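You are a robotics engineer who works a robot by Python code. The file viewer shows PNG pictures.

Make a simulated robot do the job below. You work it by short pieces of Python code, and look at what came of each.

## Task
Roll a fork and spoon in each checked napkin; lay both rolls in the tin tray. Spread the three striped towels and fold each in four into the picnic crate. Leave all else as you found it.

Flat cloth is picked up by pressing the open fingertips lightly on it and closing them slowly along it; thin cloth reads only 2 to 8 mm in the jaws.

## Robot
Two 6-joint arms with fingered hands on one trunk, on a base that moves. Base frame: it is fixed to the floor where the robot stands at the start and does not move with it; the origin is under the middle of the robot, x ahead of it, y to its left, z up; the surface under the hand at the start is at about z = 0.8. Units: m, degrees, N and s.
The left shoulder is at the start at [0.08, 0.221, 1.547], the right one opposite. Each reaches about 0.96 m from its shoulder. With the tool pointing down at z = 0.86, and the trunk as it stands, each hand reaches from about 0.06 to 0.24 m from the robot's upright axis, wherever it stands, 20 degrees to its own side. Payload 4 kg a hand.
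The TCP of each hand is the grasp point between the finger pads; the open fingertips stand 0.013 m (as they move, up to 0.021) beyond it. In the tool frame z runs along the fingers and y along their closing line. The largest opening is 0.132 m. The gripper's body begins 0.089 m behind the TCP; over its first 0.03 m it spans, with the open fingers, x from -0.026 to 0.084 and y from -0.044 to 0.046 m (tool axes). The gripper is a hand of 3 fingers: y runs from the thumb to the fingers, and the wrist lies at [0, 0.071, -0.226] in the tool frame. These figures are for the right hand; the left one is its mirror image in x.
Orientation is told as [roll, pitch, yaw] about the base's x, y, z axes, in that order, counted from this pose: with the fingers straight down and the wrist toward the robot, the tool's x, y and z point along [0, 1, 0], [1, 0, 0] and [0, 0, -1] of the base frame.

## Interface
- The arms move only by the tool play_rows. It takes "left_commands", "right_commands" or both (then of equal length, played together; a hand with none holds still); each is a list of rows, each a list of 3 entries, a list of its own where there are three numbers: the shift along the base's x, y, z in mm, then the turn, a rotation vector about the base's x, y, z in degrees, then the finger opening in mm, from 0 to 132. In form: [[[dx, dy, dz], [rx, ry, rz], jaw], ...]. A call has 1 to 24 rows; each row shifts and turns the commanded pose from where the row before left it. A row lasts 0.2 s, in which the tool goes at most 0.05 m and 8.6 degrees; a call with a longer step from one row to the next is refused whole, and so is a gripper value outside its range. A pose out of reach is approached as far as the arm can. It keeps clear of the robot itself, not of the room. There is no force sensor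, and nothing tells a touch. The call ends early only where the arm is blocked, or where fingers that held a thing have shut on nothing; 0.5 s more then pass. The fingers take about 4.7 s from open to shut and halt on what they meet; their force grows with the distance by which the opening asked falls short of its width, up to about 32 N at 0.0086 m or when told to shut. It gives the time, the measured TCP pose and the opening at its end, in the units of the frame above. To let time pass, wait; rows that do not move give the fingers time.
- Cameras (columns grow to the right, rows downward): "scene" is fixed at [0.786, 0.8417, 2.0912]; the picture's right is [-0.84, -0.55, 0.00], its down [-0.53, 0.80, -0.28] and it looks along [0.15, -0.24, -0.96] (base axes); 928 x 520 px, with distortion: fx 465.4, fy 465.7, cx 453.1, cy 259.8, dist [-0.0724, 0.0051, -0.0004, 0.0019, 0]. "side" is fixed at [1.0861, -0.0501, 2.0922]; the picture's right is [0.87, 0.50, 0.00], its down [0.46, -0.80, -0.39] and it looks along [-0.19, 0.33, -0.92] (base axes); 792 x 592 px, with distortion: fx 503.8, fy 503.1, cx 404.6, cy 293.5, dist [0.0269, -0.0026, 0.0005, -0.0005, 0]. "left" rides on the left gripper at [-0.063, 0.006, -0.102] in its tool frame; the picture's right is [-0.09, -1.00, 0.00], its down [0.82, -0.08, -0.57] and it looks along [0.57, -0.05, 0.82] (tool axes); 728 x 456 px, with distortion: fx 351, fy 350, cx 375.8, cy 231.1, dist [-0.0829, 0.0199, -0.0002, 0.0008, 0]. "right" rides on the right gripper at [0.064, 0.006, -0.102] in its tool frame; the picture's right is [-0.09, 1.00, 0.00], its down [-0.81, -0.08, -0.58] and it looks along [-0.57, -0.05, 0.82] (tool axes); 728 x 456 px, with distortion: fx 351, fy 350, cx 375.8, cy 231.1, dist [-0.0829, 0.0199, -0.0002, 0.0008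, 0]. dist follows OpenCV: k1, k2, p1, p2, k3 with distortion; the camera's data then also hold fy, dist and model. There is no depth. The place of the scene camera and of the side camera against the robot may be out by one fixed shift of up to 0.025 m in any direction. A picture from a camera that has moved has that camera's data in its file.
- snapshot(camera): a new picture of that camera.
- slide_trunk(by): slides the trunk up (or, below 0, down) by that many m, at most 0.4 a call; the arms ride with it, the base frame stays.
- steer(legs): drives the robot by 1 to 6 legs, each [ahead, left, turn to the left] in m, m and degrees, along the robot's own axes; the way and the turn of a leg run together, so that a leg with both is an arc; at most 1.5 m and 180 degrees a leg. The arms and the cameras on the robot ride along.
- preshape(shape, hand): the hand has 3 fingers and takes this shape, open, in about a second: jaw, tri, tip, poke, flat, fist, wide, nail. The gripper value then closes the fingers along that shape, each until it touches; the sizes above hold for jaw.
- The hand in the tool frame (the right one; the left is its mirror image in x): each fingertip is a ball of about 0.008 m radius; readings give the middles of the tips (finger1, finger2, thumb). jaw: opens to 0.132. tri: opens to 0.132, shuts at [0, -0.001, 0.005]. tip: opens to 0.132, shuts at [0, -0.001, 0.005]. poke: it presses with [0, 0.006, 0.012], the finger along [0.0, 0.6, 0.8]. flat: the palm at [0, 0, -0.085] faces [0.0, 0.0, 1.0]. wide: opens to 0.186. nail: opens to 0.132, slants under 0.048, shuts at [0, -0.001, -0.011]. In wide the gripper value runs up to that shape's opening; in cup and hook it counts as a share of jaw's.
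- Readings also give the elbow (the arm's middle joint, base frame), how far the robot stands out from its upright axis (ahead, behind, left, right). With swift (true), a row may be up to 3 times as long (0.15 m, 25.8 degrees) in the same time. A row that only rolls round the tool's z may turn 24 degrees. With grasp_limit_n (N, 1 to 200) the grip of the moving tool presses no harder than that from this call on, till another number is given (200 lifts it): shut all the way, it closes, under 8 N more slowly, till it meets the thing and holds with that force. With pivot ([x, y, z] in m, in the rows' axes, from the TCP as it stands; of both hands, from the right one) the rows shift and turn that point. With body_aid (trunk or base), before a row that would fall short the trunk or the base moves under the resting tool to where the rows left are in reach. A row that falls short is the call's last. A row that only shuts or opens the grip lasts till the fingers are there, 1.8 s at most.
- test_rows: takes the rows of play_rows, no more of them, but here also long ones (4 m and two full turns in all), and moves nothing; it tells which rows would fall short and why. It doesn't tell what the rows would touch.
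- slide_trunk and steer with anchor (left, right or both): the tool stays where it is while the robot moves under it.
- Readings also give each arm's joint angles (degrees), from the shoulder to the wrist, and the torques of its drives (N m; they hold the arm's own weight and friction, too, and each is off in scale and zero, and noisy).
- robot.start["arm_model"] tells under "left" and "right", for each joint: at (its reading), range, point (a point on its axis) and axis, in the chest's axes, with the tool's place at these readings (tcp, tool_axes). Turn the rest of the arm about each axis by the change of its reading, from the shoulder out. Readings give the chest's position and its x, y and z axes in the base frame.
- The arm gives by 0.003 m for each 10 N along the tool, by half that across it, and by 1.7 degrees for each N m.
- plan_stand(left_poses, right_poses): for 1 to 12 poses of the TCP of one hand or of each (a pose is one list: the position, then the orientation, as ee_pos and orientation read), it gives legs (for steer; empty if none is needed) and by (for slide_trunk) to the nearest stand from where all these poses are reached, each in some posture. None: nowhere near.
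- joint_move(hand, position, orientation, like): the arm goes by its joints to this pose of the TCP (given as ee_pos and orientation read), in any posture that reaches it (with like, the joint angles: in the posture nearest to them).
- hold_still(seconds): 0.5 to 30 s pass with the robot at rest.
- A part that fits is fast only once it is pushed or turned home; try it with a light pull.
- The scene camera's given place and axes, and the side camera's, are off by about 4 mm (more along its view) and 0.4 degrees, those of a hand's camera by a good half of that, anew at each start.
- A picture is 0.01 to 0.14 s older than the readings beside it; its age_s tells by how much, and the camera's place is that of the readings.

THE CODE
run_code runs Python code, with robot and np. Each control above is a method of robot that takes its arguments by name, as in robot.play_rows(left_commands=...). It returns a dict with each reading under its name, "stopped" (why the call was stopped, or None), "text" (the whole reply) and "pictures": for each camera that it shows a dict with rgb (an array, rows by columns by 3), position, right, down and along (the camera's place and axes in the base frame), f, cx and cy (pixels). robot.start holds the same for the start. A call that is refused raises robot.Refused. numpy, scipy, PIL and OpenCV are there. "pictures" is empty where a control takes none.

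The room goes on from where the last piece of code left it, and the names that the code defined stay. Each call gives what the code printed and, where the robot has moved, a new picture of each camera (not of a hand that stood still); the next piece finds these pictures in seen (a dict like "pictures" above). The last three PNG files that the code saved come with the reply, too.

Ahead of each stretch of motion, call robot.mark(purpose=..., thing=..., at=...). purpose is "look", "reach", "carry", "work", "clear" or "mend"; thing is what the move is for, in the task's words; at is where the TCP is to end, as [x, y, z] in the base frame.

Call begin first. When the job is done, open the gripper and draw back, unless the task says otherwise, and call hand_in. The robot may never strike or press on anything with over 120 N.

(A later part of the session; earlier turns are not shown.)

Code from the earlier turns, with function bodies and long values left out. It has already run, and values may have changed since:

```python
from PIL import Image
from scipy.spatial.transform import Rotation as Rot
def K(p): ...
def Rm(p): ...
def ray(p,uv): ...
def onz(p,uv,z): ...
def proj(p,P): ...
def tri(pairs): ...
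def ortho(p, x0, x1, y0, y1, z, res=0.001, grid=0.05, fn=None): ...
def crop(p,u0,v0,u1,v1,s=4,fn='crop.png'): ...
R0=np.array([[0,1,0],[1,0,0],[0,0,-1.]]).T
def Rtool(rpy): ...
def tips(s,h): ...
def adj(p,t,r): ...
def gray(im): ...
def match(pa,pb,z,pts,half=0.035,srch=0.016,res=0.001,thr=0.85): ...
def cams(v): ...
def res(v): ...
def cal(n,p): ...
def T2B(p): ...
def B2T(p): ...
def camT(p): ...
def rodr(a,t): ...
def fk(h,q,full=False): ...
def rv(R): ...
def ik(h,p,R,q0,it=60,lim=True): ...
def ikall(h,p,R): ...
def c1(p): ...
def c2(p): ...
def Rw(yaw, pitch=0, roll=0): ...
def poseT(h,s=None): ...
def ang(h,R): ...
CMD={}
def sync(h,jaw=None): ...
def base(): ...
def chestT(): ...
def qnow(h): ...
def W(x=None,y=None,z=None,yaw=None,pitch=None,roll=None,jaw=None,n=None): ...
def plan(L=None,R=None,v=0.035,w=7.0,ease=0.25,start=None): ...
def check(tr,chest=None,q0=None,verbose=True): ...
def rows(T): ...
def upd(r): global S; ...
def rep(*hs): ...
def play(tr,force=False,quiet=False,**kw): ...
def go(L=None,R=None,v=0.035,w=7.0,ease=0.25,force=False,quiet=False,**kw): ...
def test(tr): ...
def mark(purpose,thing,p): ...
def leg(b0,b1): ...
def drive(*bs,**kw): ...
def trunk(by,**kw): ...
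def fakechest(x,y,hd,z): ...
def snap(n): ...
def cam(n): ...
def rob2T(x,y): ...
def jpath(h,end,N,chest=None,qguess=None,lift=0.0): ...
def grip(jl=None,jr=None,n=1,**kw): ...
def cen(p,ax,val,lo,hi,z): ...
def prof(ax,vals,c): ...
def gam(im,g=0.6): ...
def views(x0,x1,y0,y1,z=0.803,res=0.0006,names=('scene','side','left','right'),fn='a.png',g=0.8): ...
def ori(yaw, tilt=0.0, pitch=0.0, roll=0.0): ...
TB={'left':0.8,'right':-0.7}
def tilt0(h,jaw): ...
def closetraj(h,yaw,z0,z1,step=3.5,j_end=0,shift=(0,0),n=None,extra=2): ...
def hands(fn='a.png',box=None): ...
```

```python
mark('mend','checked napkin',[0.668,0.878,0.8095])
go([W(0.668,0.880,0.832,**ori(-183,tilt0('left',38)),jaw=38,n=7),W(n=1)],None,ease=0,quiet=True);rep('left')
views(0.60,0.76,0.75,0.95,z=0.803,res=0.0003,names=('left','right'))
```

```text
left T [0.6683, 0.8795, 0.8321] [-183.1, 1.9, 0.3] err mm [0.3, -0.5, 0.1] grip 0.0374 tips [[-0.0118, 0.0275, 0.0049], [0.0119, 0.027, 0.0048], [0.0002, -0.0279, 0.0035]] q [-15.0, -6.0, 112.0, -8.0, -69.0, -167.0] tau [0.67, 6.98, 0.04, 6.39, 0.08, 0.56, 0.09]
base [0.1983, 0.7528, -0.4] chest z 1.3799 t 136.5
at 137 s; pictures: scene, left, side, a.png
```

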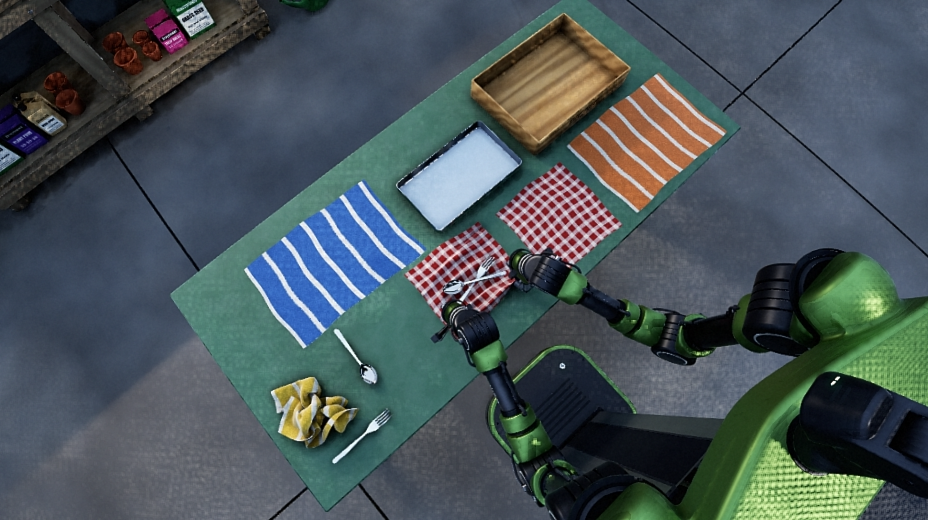

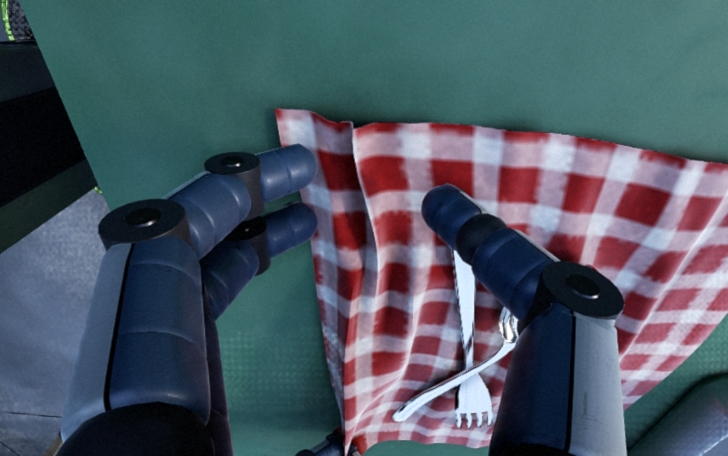

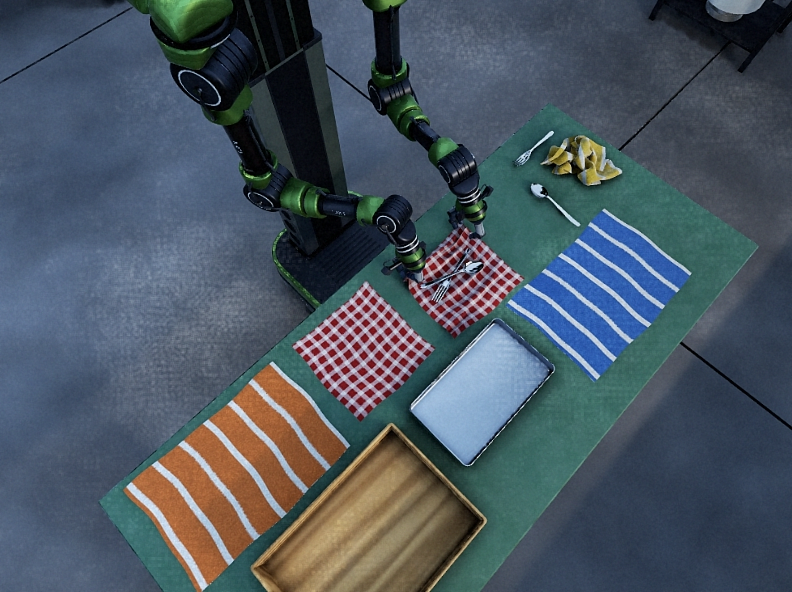

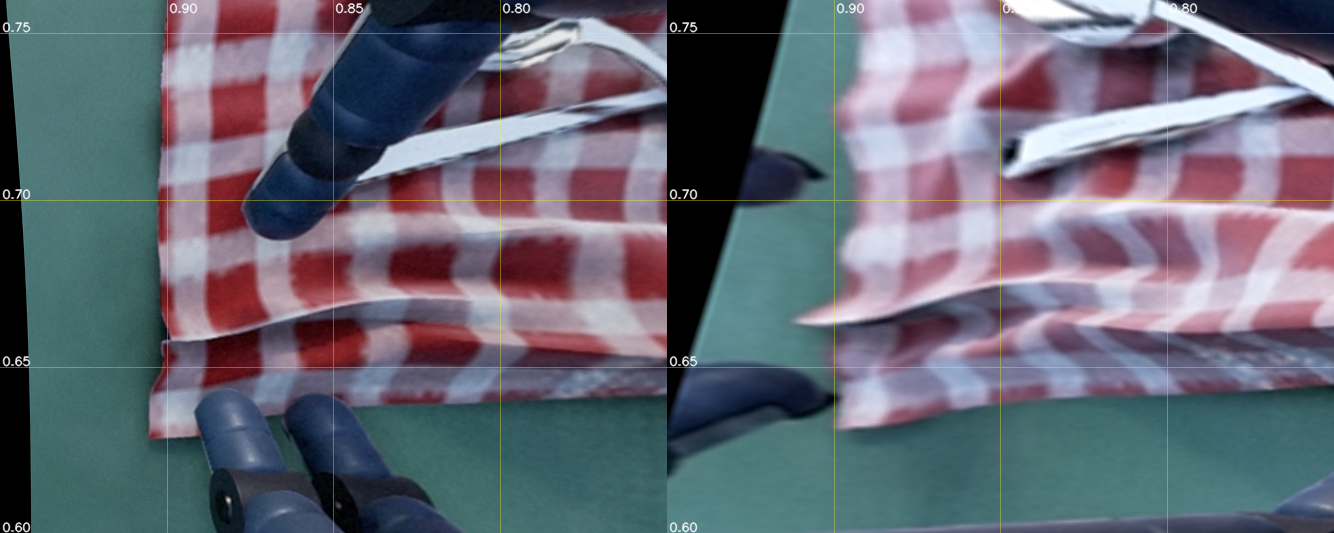

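```python
go([W(0.6625,0.886,0.8097,**ori(-183,tilt0('left',35)),jaw=35,n=3.5),W(n=1)],None,quiet=True,grasp_limit_n=13);rep('left')
play({'left':closetraj('left',-183,0.8097,0.8092,shift=(-0.004,0))},quiet=True);rep()
hands('a.png',(280,110,480,310))
```

```text
left T [0.6644, 0.884, 0.8143] [-183.2, 1.1, 0.2] err mm [1.9, -2.0, 4.6] grip 0.0363 tips [[-0.0119, 0.0269, 0.005], [0.0115, 0.026, 0.0048], [0.0001, -0.0266, 0.0042]] q [-14.0, -7.0, 110.0, -8.0, -65.0, -167.0] tau [1.7, 0.62, 0.46, 2.33, -0.16, -0.49, 0.07]
base [0.1983, 0.7528, -0.4] chest z 1.3801 t 137.8
left T [0.6597, 0.8849, 0.8115] [-183.1, 3.6, 0.2] err mm [1.2, -1.1, 2.3] grip 0.0074 tips [[-0.0118, 0.0062, 0.0031], [0.0123, 0.0061, 0.0027], [-0.0003, -0.0055, 0.0011]] q [-14.0, -6.0, 109.0, -8.0, -67.0, -168.0] tau [0.35, 2.89, 0.25, 3.03, 0.18, -0.33, 0.14]
right T [0.6527, 0.6662, 0.8317] [175.0, 2.4, 0.1] err mm [0.0, 0.0, -0.2] grip 0.0047 tips [[0.012, 0.0065, 0.003], [-0.012, 0.0059, 0.003], [-0.0002, -0.0052, 0.0004]] q [-24.0, -4.0, 110.0, -18.0, -73.0, -151.0] tau [-0.15, 0.82, 1.75, 9.2, -0.22, 0.53, -0.35]
base [0.1983, 0.7528, -0.4] chest z 1.38 t 140.6
at 141 s; pictures: scene, left, side, a.png
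```

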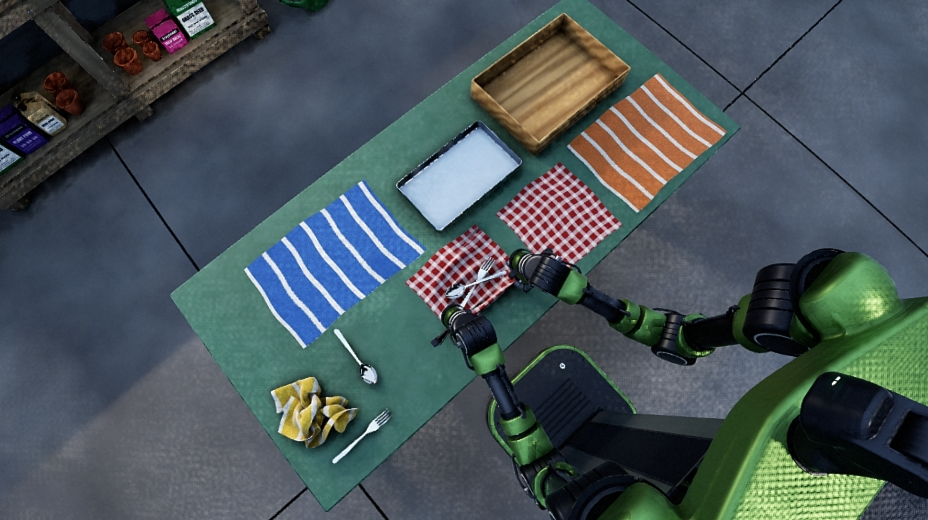

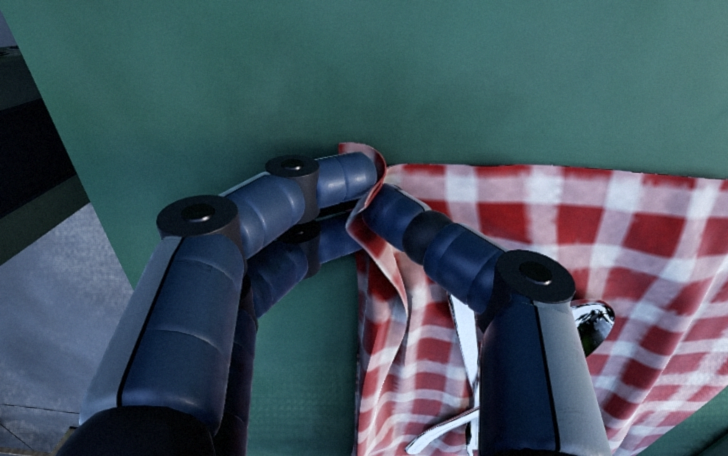

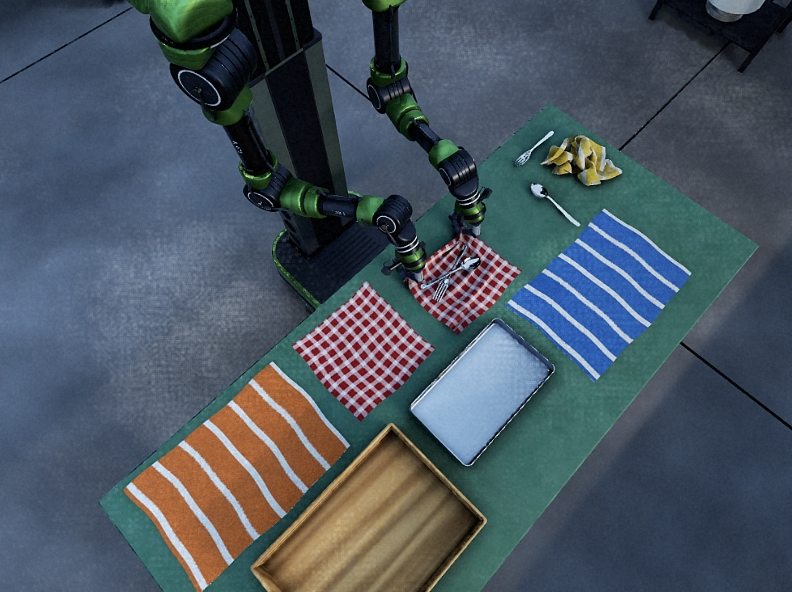

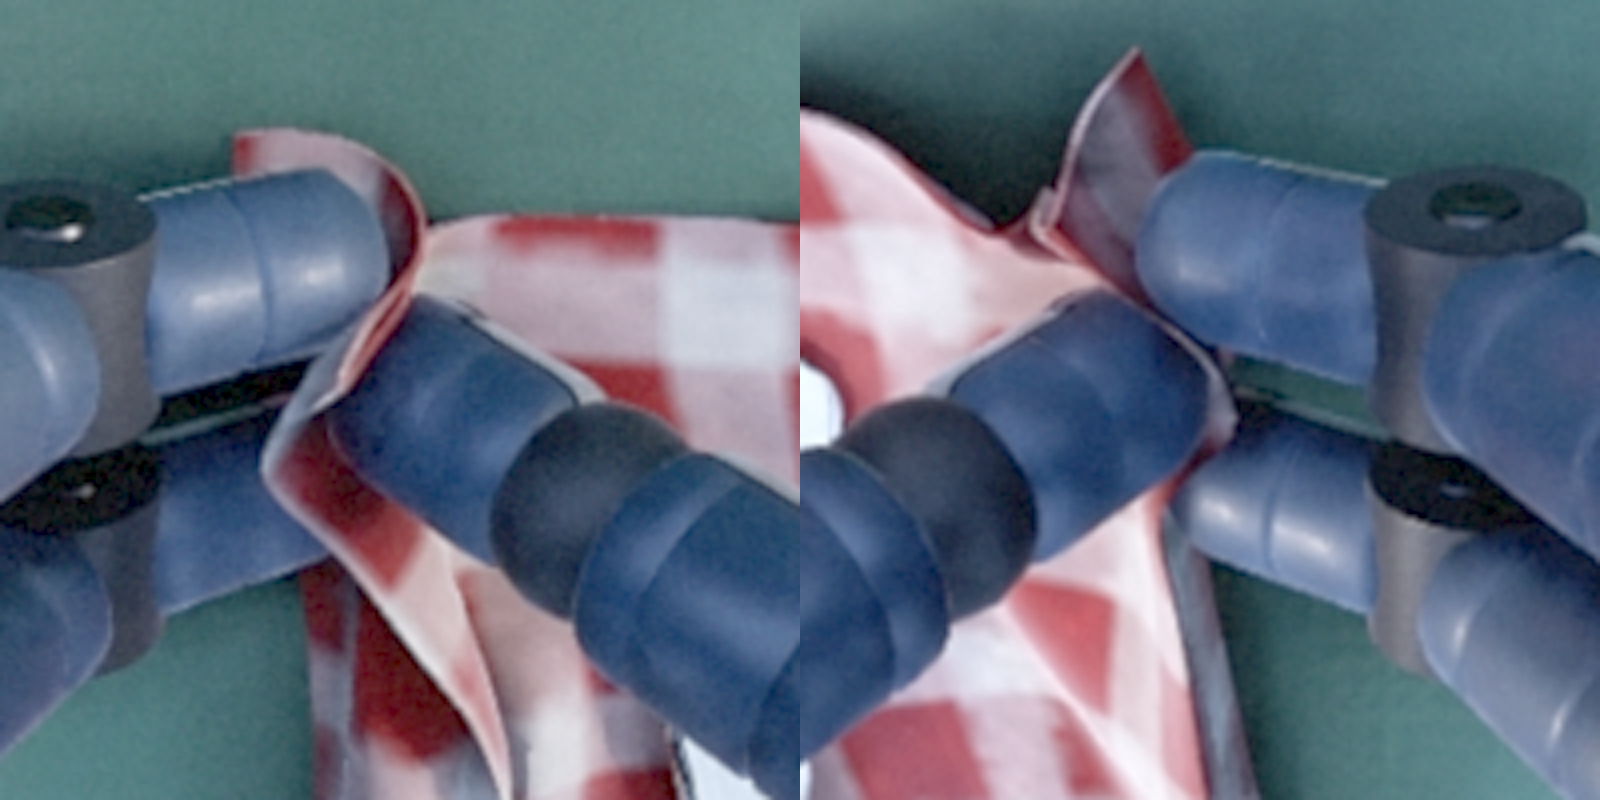

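```python
views(0.60,0.92,0.58,0.95,z=0.808,res=0.0005,names=('scene','side'))
```

```text
at 141 s; pictures: a.png
```

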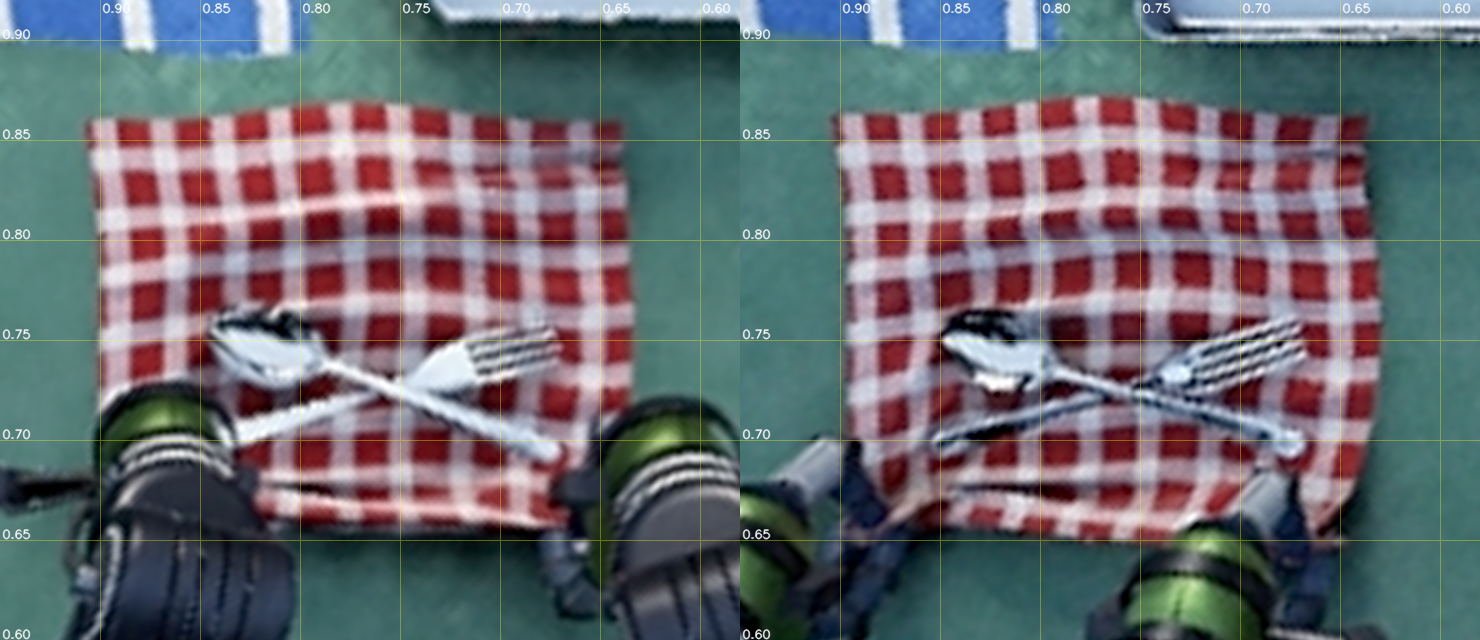

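```python
mark('work','checked napkin',[0.768,0.884,0.835])
go([W(0.668,0.886,0.833,-181,5,0,n=2.5),W(0.693,0.886,0.848,-179,11,n=2.5),W(0.728,0.885,0.860,-178,19,n=3),W(0.757,0.884,0.850,-177,27,n=2.5)],
   [W(0.662,0.666,0.838,177,5,0,n=2.5),W(0.688,0.665,0.852,179,11,n=2.5),W(0.725,0.663,0.864,180,19,n=3),W(0.756,0.661,0.853,180,27,n=2.5)]);rep()
views(0.62,0.90,0.58,0.95,z=0.812,res=0.0005,names=('scene','side'))
```

```text
left 12 rows err 0.0001 margin [93.0, 60.0, 37.0, 156.0, 26.0, 4.0] maxstep 7.0 end [-10.0, 24.0, 76.0, -4.0, -89.0, -168.0]
right 12 rows err 0.0000 margin [83.0, 62.0, 37.0, 146.0, 27.0, 6.0] maxstep 7.0 end [-14.0, 26.0, 74.0, -3.0, -88.0, -166.0]
arm gap (axes) 0.218
left T [0.7569, 0.8834, 0.8494] [-177.3, 26.9, 0.2] err mm [-0.1, -0.6, -0.6] grip 0.0066 tips [[-0.0118, 0.0062, 0.0031], [0.0123, 0.0061, 0.0027], [-0.0003, -0.0055, 0.0011]] q [-10.0, 23.0, 79.0, -4.0, -89.0, -168.0] tau [2.57, 16.15, -0.19, 6.14, 0.12, 0.37, 0.07]
right T [0.7564, 0.661, 0.8531] [180.1, 27.0, 0.1] err mm [0.4, -0.0, 0.1] grip 0.0047 tips [[0.012, 0.0065, 0.003], [-0.012, 0.0059, 0.003], [-0.0002, -0.0052, 0.0004]] q [-14.0, 25.0, 77.0, -3.0, -89.0, -166.0] tau [-0.42, 8.21, 0.91, 9.46, 0.01, 0.44, -0.35]
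base [0.1983, 0.7528, -0.4] chest z 1.3799 t 143.5
at 144 s; pictures: scene, right, left, side, a.png
```

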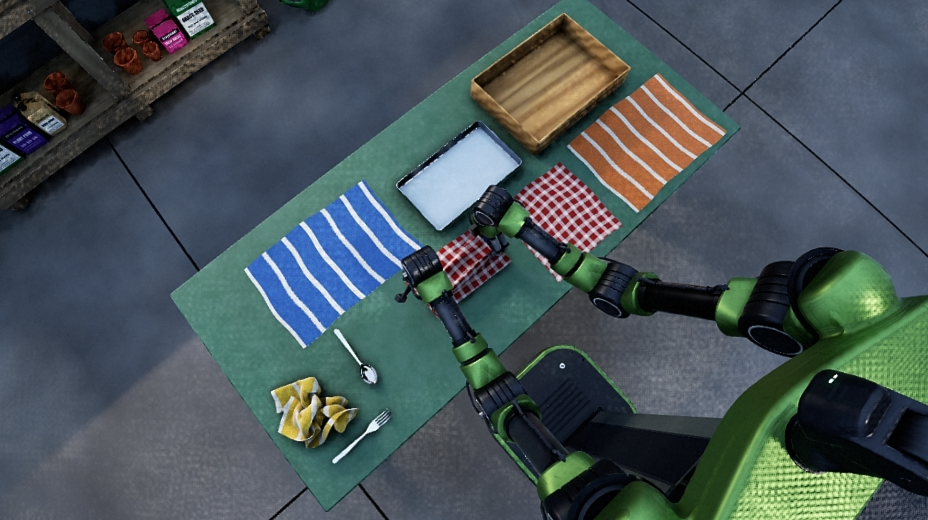

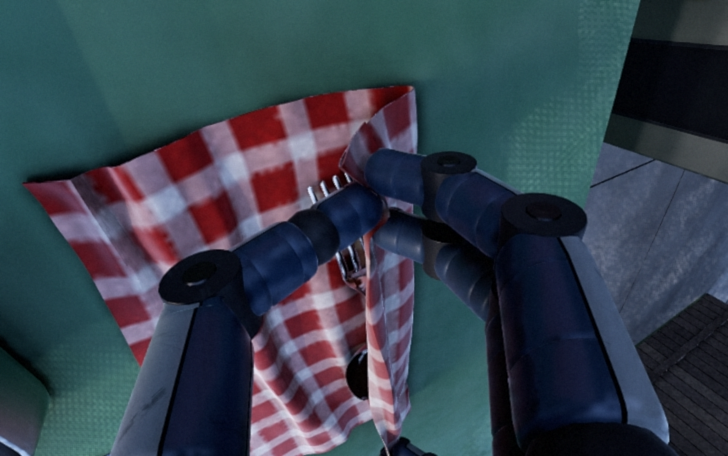

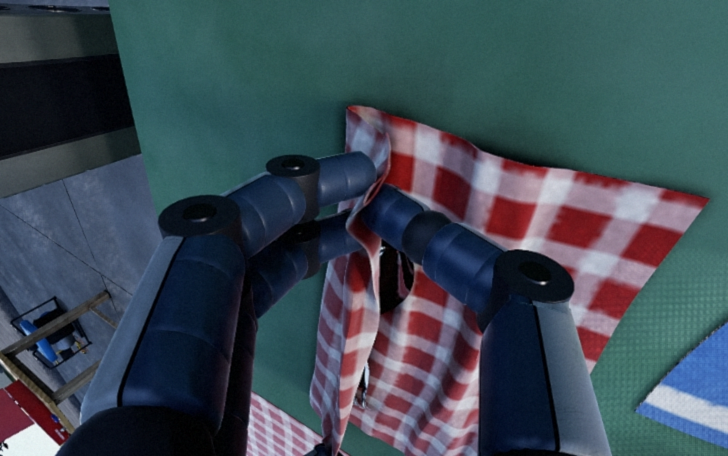

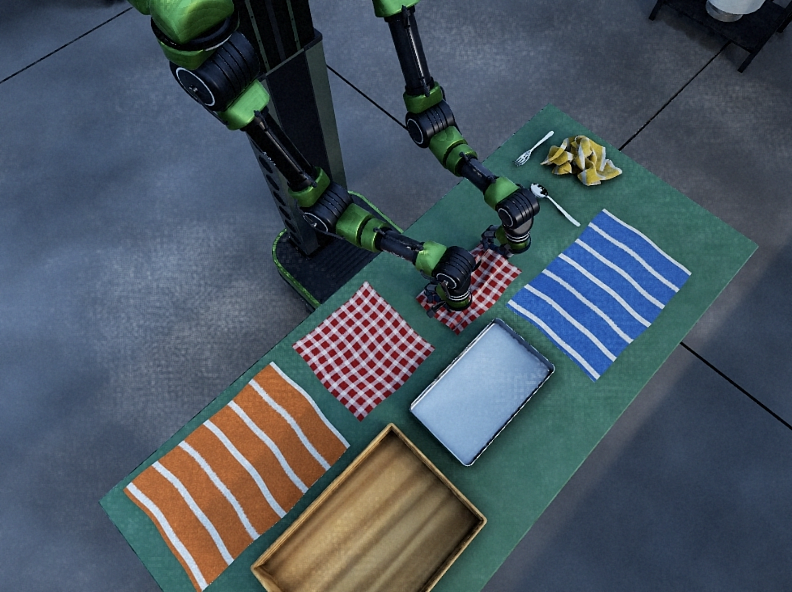

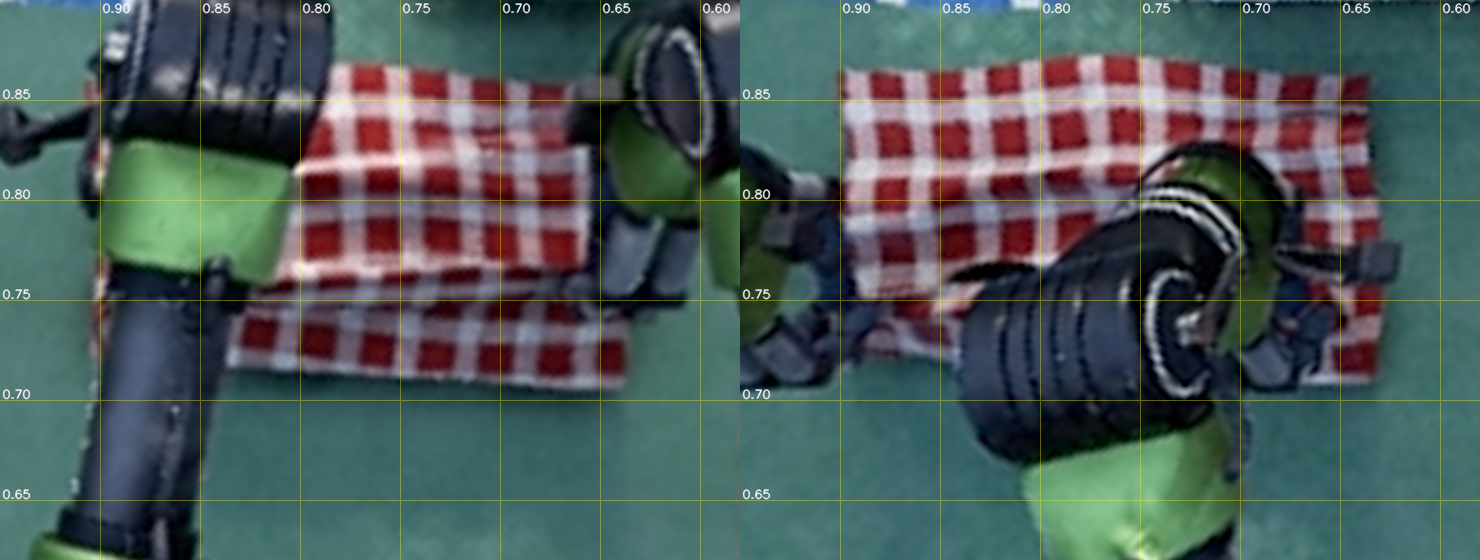

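```python
go([W(0.772,0.884,0.838,-176,34,n=2),W(0.778,None,0.828,-176,38,n=2)],[W(0.770,0.660,0.841,180,34,n=2),W(0.777,None,0.829,180,38,n=2)])
mark('reach','checked napkin',[0.832,0.881,0.8095])
grip(15,15)
tr=plan([W(0.797,0.884,0.838,-174,33,jaw=22,n=2),W(0.831,0.881,0.842,**ori(-145,tilt0('left',40)),jaw=40,n=5)],[W(0.796,0.660,0.839,177,33,jaw=22,n=2),W(0.831,0.659,0.842,**ori(145,tilt0('right',40)),jaw=40,n=5)])
test(tr);play(tr);rep()
views(0.65,0.92,0.58,0.95,z=0.803,res=0.0006)
```

```text
left 5 rows err 0.0001 margin [97.0, 87.0, 49.0, 160.0, 26.0, 4.0] maxstep 7.0 end [-9.0, 37.0, 51.0, -3.0, -86.0, -168.0]
right 5 rows err 0.0001 margin [93.0, 85.0, 45.0, 161.0, 27.0, 4.0] maxstep 7.0 end [-13.0, 39.0, 47.0, -0.0, -84.0, -168.0]
arm gap (axes) 0.219
every row is in reach
left fingertips at the last pose, as now bent (base frame): [[1.012, 0.641, 0.837], [1.019, 0.618, 0.837], [1.045, 0.641, 0.836]]
right fingertips at the last pose, as now bent (base frame): [[0.955, 0.425, 0.837], [0.972, 0.442, 0.837], [0.984, 0.409, 0.838]]
left 11 rows err 0.0000 margin [93.0, 87.0, 49.0, 135.0, 29.0, 4.0] maxstep 8.0 end [-14.0, 22.0, 78.0, -29.0, -75.0, -129.0]
right 11 rows err 0.0000 margin [88.0, 85.0, 46.0, 132.0, 31.0, 4.0] maxstep 8.0 end [-19.0, 24.0, 75.0, -32.0, -75.0, -125.0]
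arm gap (axes) 0.146
left T [0.8317, 0.8804, 0.8409] [-144.9, 1.6, -1.2] err mm [0.7, -0.6, -1.1] grip 0.0402 tips [[-0.0112, 0.0277, 0.0061], [0.0117, 0.0276, 0.0051], [0.0005, -0.0292, 0.0045]] q [-14.0, 22.0, 79.0, -29.0, -75.0, -129.0] tau [0.98, 15.21, -0.57, 6.39, -0.34, 0.44, 0.12]
right T [0.832, 0.659, 0.8425] [145.1, 0.2, 0.3] err mm [1.0, -0.0, 0.5] grip 0.0402 tips [[0.0125, 0.028, 0.0046], [-0.0124, 0.0277, 0.0051], [0.0003, -0.0295, 0.0037]] q [-19.0, 23.0, 77.0, -32.0, -76.0, -125.0] tau [-1.48, 7.64, 0.98, 8.95, -0.26, 0.49, -0.25]
base [0.1983, 0.7528, -0.4] chest z 1.3799 t 149.3
at 149 s; pictures: scene, right, left, side, a.png
```

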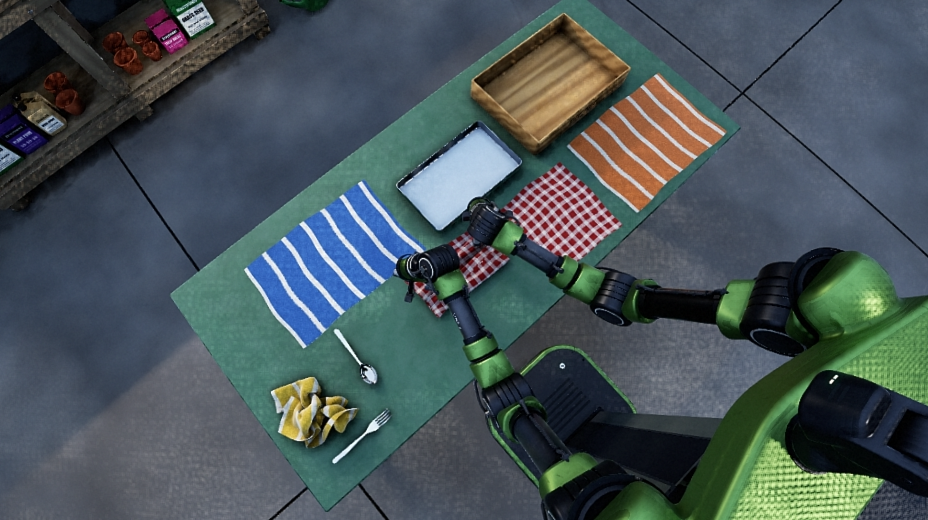

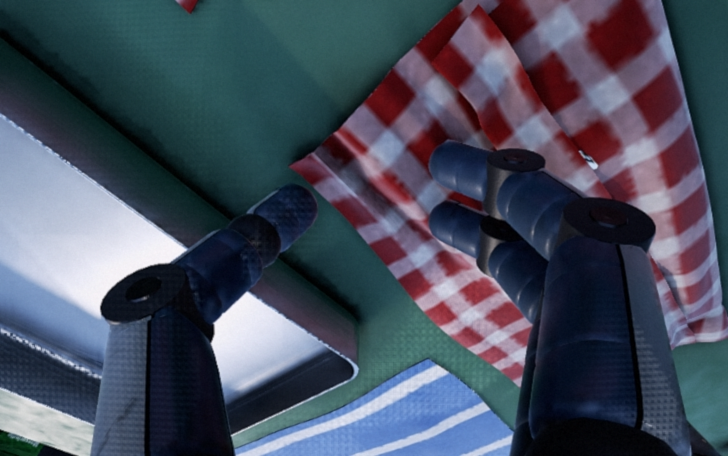

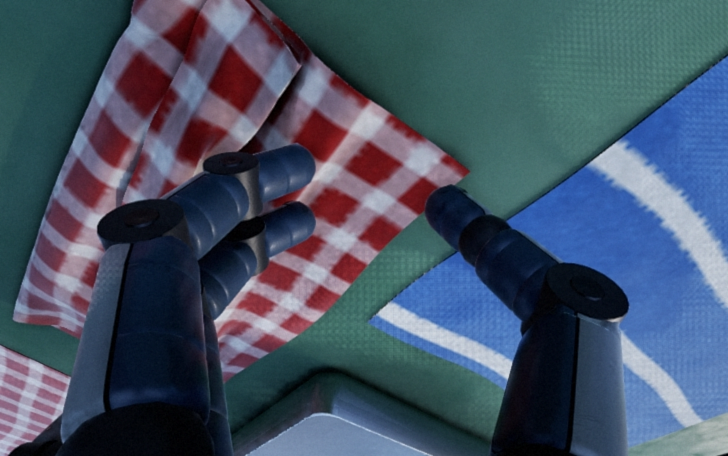

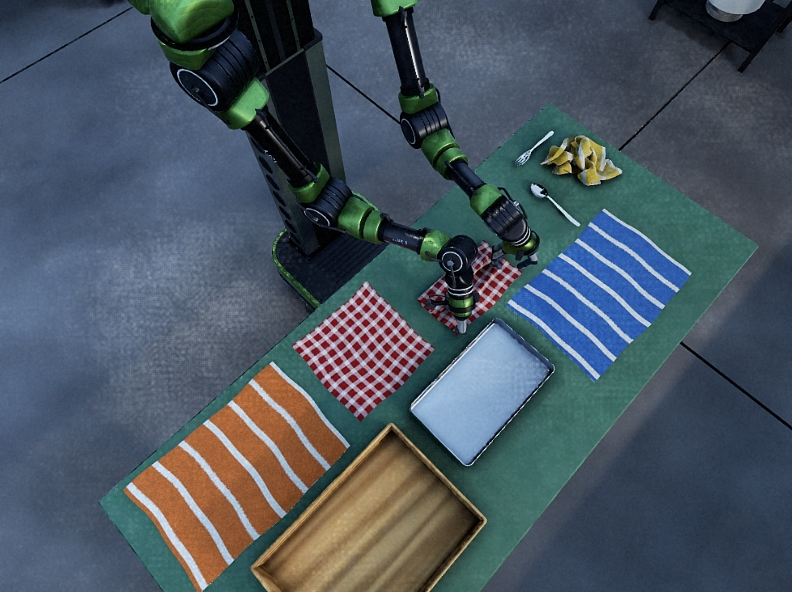

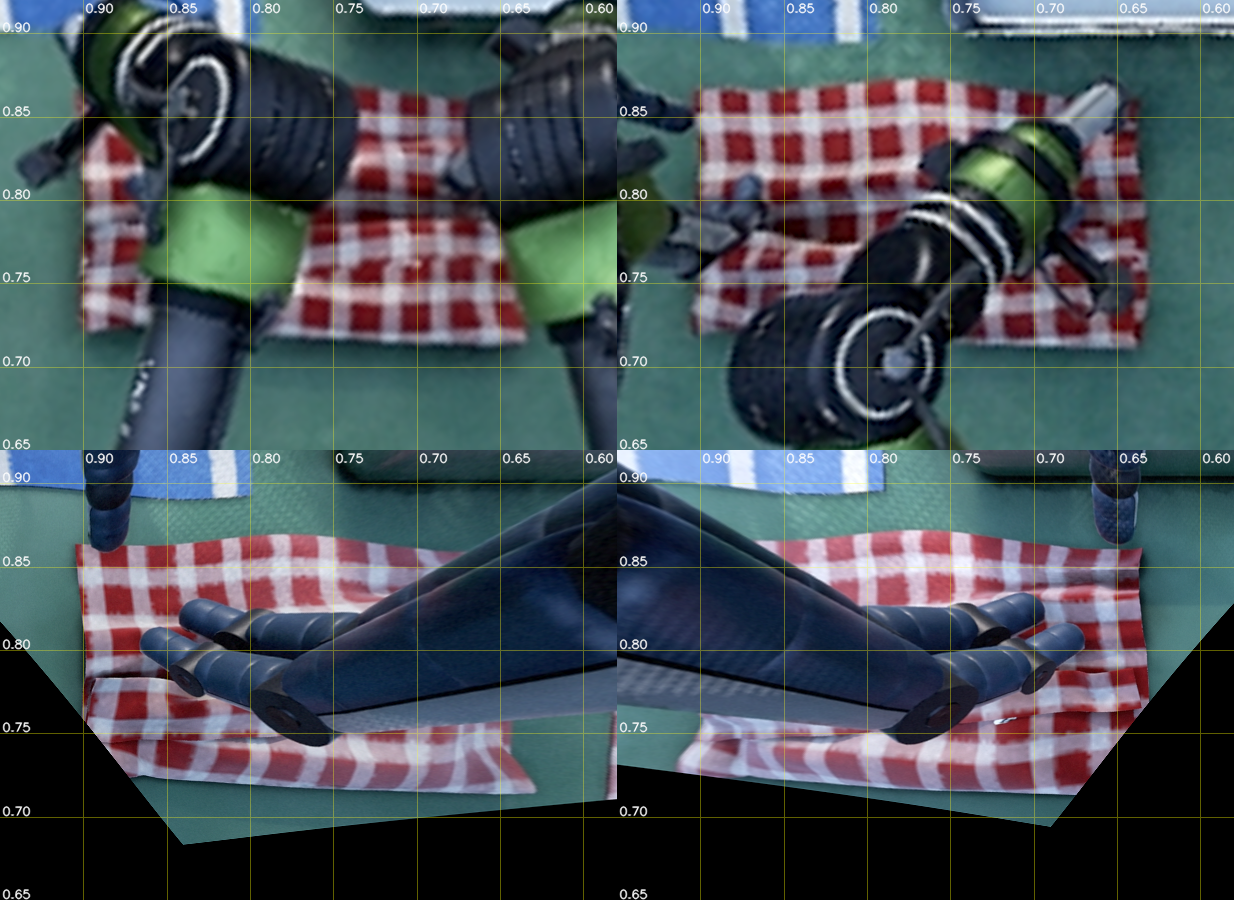

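```python
go([W(0.8315,0.8795,0.8097,n=4),W(n=1)],[W(0.8295,0.6605,0.8097,n=4),W(n=1)],quiet=True,grasp_limit_n=13);rep()
play({'left':closetraj('left',-145,0.8097,0.8092,shift=(-0.003,-0.012)),'right':closetraj('right',145,0.8097,0.8092,shift=(-0.003,0.012))});rep()
hands('a.png',(280,110,480,310))
```

```text
left T [0.8323, 0.8791, 0.814] [-144.9, 1.1, -0.7] err mm [0.8, -0.4, 4.3] grip 0.0398 tips [[-0.0112, 0.0277, 0.0061], [0.0117, 0.0276, 0.0051], [0.0002, -0.0278, 0.0045]] q [-14.0, 22.0, 74.0, -30.0, -71.0, -126.0] tau [0.28, 10.56, -0.54, 2.38, 0.81, 0.13, 0.39]
right T [0.8302, 0.6605, 0.8146] [145.1, -0.2, 0.2] err mm [0.7, -0.0, 4.9] grip 0.0394 tips [[0.0125, 0.028, 0.0046], [-0.0124, 0.0277, 0.0051], [0.0003, -0.0295, 0.0037]] q [-19.0, 23.0, 72.0, -33.0, -71.0, -122.0] tau [-0.52, 3.89, 1.01, 5.19, 0.24, 0.44, -0.19]
base [0.1982, 0.7528, -0.4] chest z 1.3801 t 151.0
left 13 rows err 0.0000 margin [92.0, 89.0, 68.0, 134.0, 44.0, 46.0] maxstep 0.0 end [-15.0, 24.0, 70.0, -28.0, -71.0, -126.0]
right 13 rows err 0.0000 margin [87.0, 90.0, 66.0, 131.0, 43.0, 50.0] maxstep 0.0 end [-20.0, 25.0, 68.0, -31.0, -72.0, -121.0]
arm gap (axes) 0.128
left T [0.8285, 0.8672, 0.8108] [-145.1, 2.9, -2.0] err mm [-0.0, -0.3, 1.6] grip 0.009 tips [[-0.0116, 0.0055, 0.0024], [0.0121, 0.0055, 0.0025], [0.0002, -0.0065, 0.0009]] q [-15.0, 23.0, 72.0, -29.0, -72.0, -126.0] tau [0.01, 11.28, 0.13, 2.64, 0.71, 0.04, 0.28]
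right T [0.8276, 0.6716, 0.8119] [145.0, 1.9, 1.2] err mm [1.1, -0.9, 2.7] grip 0.0078 tips [[0.0119, 0.0066, 0.0027], [-0.0115, 0.0066, 0.0022], [-0.0003, -0.006, 0.0014]] q [-20.0, 24.0, 70.0, -32.0, -73.0, -122.0] tau [-1.63, 5.71, 0.83, 5.74, 0.34, 0.19, -0.32]
base [0.1983, 0.7528, -0.4] chest z 1.38 t 154.3
at 154 s; pictures: scene, right, left, side, a.png
```

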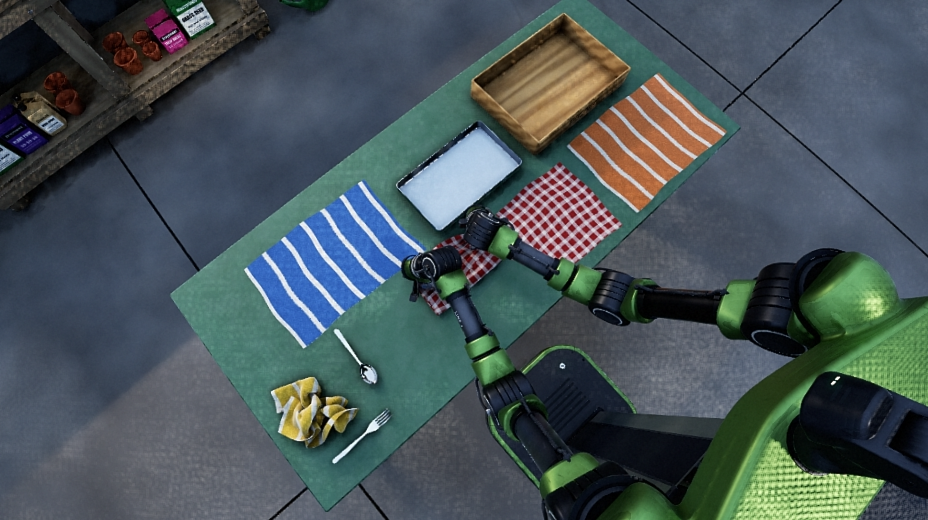

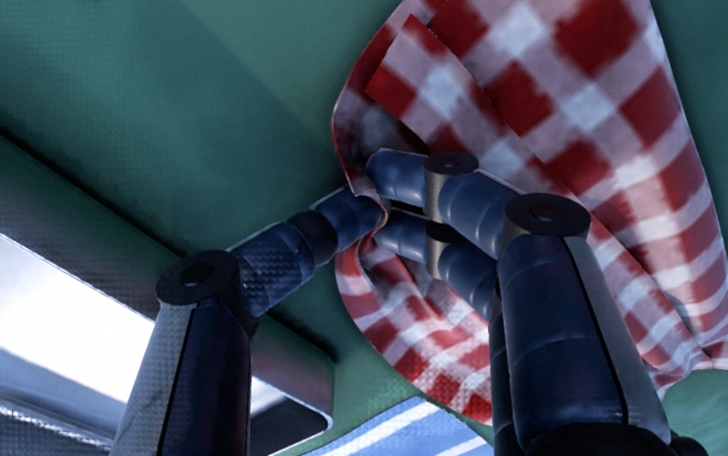

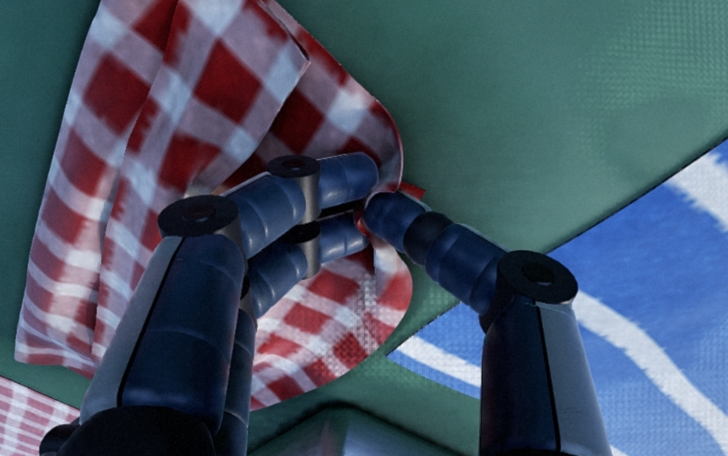

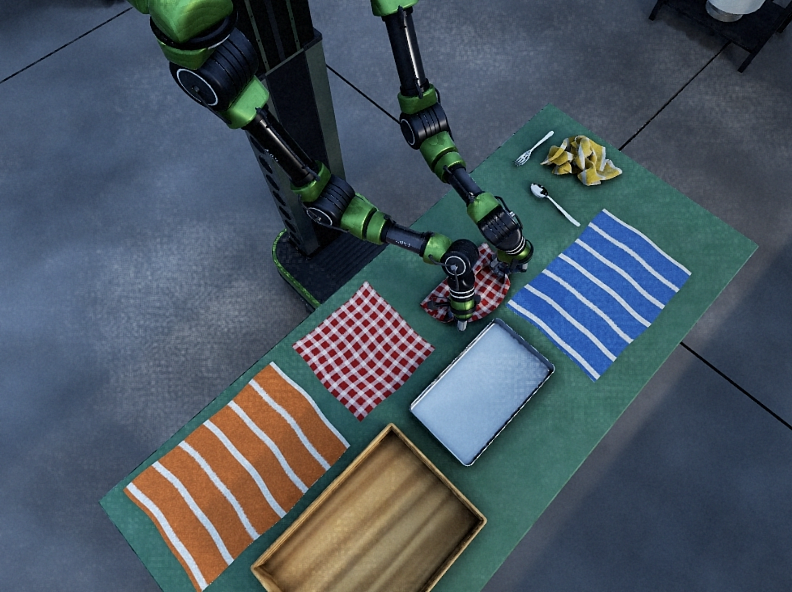

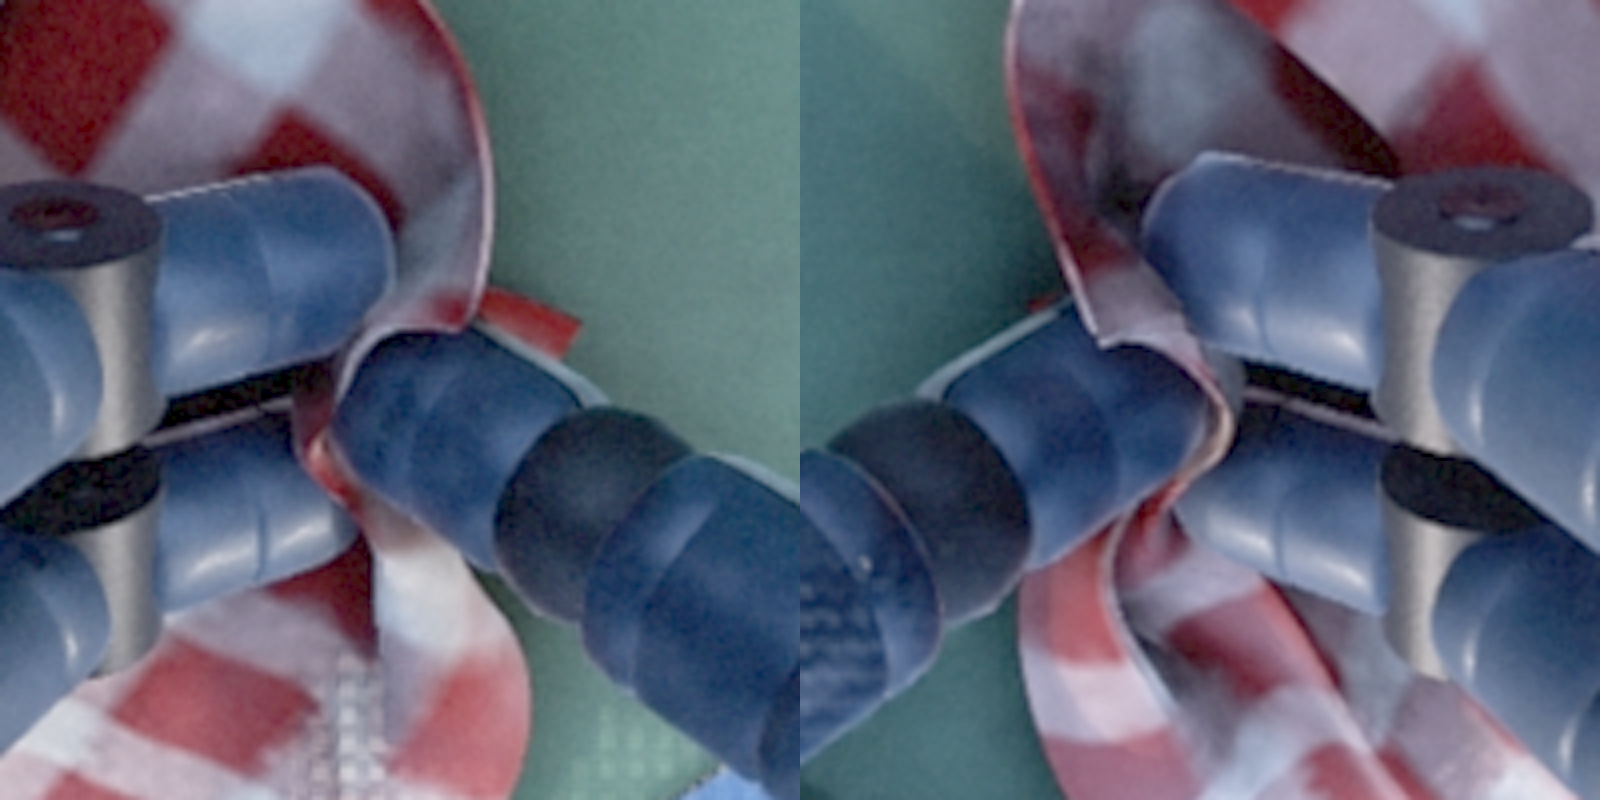

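```python
def oriR(R,yaw_ref):
    a=Rot.from_matrix(R@R0.T).as_euler('zyx',degrees=True);a[0]+=360*np.round((yaw_ref-a[0])/360)
    return dict(yaw=a[0],pitch=a[1],roll=a[2])
def Rz(a): return Rot.from_euler('z',a,degrees=True).as_matrix()
def tailw(sg,Y,pts):
    return [W(x,Y+sg*dy,z,**oriR(Rz(sg*ps)@Rw(sg*(145+dyaw),p),sg*150)) for x,dy,z,p,ps,dyaw in pts]
pts=[(0.822,0,0.835,-6,0,0),(0.800,0,0.860,-24,4,0),(0.772,-0.001,0.868,-44,12,0),(0.748,-0.002,0.858,-60,24,0)]
tr=plan(tailw(-1,0.867,pts),tailw(1,0.672,pts),v=0.014,w=6.5);ok,Q=check(tr);test(tr);print(Q['left'].round());print(tr['right'][-1])
def lowest(h,k,jaw=0):
    R=Rw(*k[3:6]);sx=1 if h=='right' else -1;o=jaw/2
    pts=[((0.012,0.008+o,0.005),0.009),((-0.012,0.008+o,0.005),0.009),((0,-0.009-o,0.004),0.009),((0.012,0.046+o*0.6,-0.035),0.014),((-0.012,0.046+o*0.6,-0.035),0.014),((0,-0.048-o*0.6,-0.035),0.014),((0,0,-0.11),0.048),((0.07*sx,0.006,-0.104),0.02),((0,0.071,-0.226),0.055)]
    return np.array([(k[:3]+R@np.array(p))[2]-r for p,r in pts]).round(3)
print(lowest('right',tr['right'][-1]))
```

```text
left 14 rows err 0.0001 margin [87.0, 49.0, 43.0, 18.0, 44.0, 46.0] maxstep 29.0 end [-11.0, -17.0, 98.0, -146.0, -16.0, -4.0]
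right 14 rows err 0.0001 margin [82.0, 51.0, 45.0, 36.0, 43.0, 51.0] maxstep 20.0 end [-19.0, -15.0, 97.0, -128.0, -20.0, -22.0]
arm gap (axes) 0.114
every row is in reach
left fingertips at the last pose, as now bent (base frame): [[0.947, 0.653, 0.845], [0.94, 0.633, 0.857], [0.951, 0.646, 0.86]]
right fingertips at the last pose, as now bent (base frame): [[0.893, 0.447, 0.845], [0.897, 0.467, 0.857], [0.9, 0.45, 0.861]]
[[ -15.   24.   70.  -28.  -71. -126.]
 [ -15.   23.   72.  -29.  -71. -126.]
 [ -16.   20.   77.  -32.  -71. -125.]
 [ -17.   16.   83.  -35.  -70. -123.]
 [ -18.   12.   90.  -37.  -66. -120.]
 [ -19.    7.   95.  -40.  -61. -118.]
 [ -19.    2.   99.  -44.  -55. -114.]
 [ -20.   -2.  102.  -48.  -48. -108.]
 [ -20.   -7.  104.  -55.  -40. -101.]
 [ -19.  -10.  104.  -62.  -33.  -92.]
 [ -18.  -12.  104.  -70.  -27.  -83.]
 [ -16.  -15.  103.  -84.  -21.  -68.]
 [ -14.  -16.  101. -108.  -16.  -43.]
 [ -12.  -17.   99. -136.  -15.  -14.]
 [ -11.  -17.   98. -146.  -16.   -4.]]
[  0.748        0.67         0.858      186.68370204 -52.29344581
  35.16425641   0.        ]
[0.835 0.847 0.853 0.823 0.835 0.896 0.865 0.851 0.866]
at 154 s; pictures: scene, side
```

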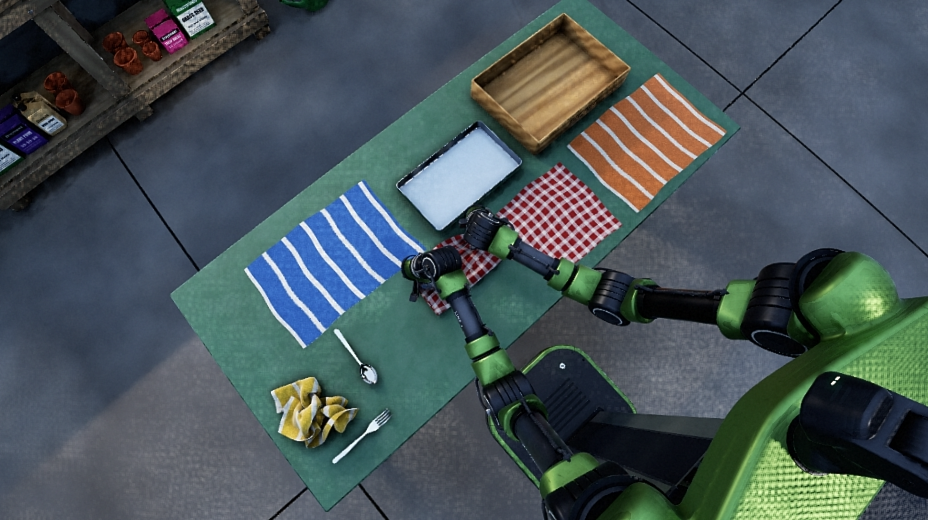

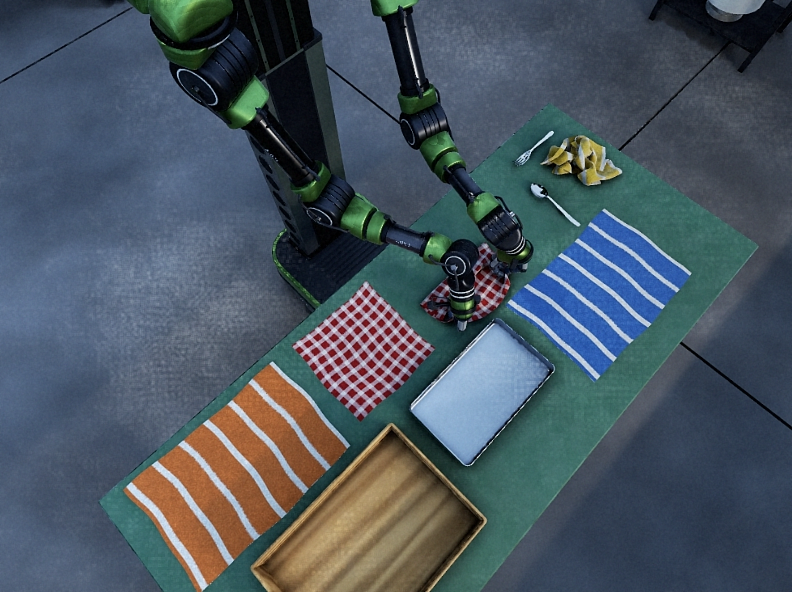

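```python
mark('work','checked napkin',[0.735,0.869,0.842])
pts=[(0.822,0,0.833,-5,4,0),(0.801,0,0.857,-21,10,0),(0.774,-0.001,0.864,-38,17,0),(0.752,-0.002,0.858,-48,22,0)]
go(tailw(-1,0.867,pts),tailw(1,0.672,pts),v=0.014,w=6.5);rep()
views(0.65,0.90,0.58,0.95,z=0.83,res=0.0005,names=('scene','side'))
```

```text
left 11 rows err 0.0000 margin [90.0, 51.0, 42.0, 100.0, 44.0, 44.0] maxstep 12.0 end [-13.0, -15.0, 104.0, -64.0, -14.0, -90.0]
right 11 rows err 0.0001 margin [85.0, 53.0, 44.0, 93.0, 43.0, 48.0] maxstep 13.0 end [-20.0, -13.0, 103.0, -71.0, -21.0, -82.0]
arm gap (axes) 0.123
left T [0.7517, 0.8679, 0.8559] [-175.9, -43.5, -22.3] err mm [-0.3, -1.1, -2.1] grip 0.007 tips [[-0.0123, 0.0055, 0.0034], [0.0113, 0.0065, 0.0031], [-0.0002, -0.0067, 0.0008]] q [-14.0, -16.0, 105.0, -66.0, -15.0, -88.0] tau [2.0, 3.64, -0.18, 7.47, -0.14, 0.68, 0.19]
right T [0.752, 0.6692, 0.8572] [176.0, -43.4, 22.7] err mm [0.0, -0.8, -0.8] grip 0.0062 tips [[0.0119, 0.0066, 0.0027], [-0.0115, 0.0066, 0.0022], [0.0001, -0.0049, 0.0012]] q [-20.0, -14.0, 103.0, -71.0, -21.0, -82.0] tau [-0.95, -0.9, 0.13, 10.18, -0.31, 0.47, -0.29]
base [0.1983, 0.7528, -0.4] chest z 1.3799 t 157.1
at 157 s; pictures: scene, right, left, side, a.png
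```

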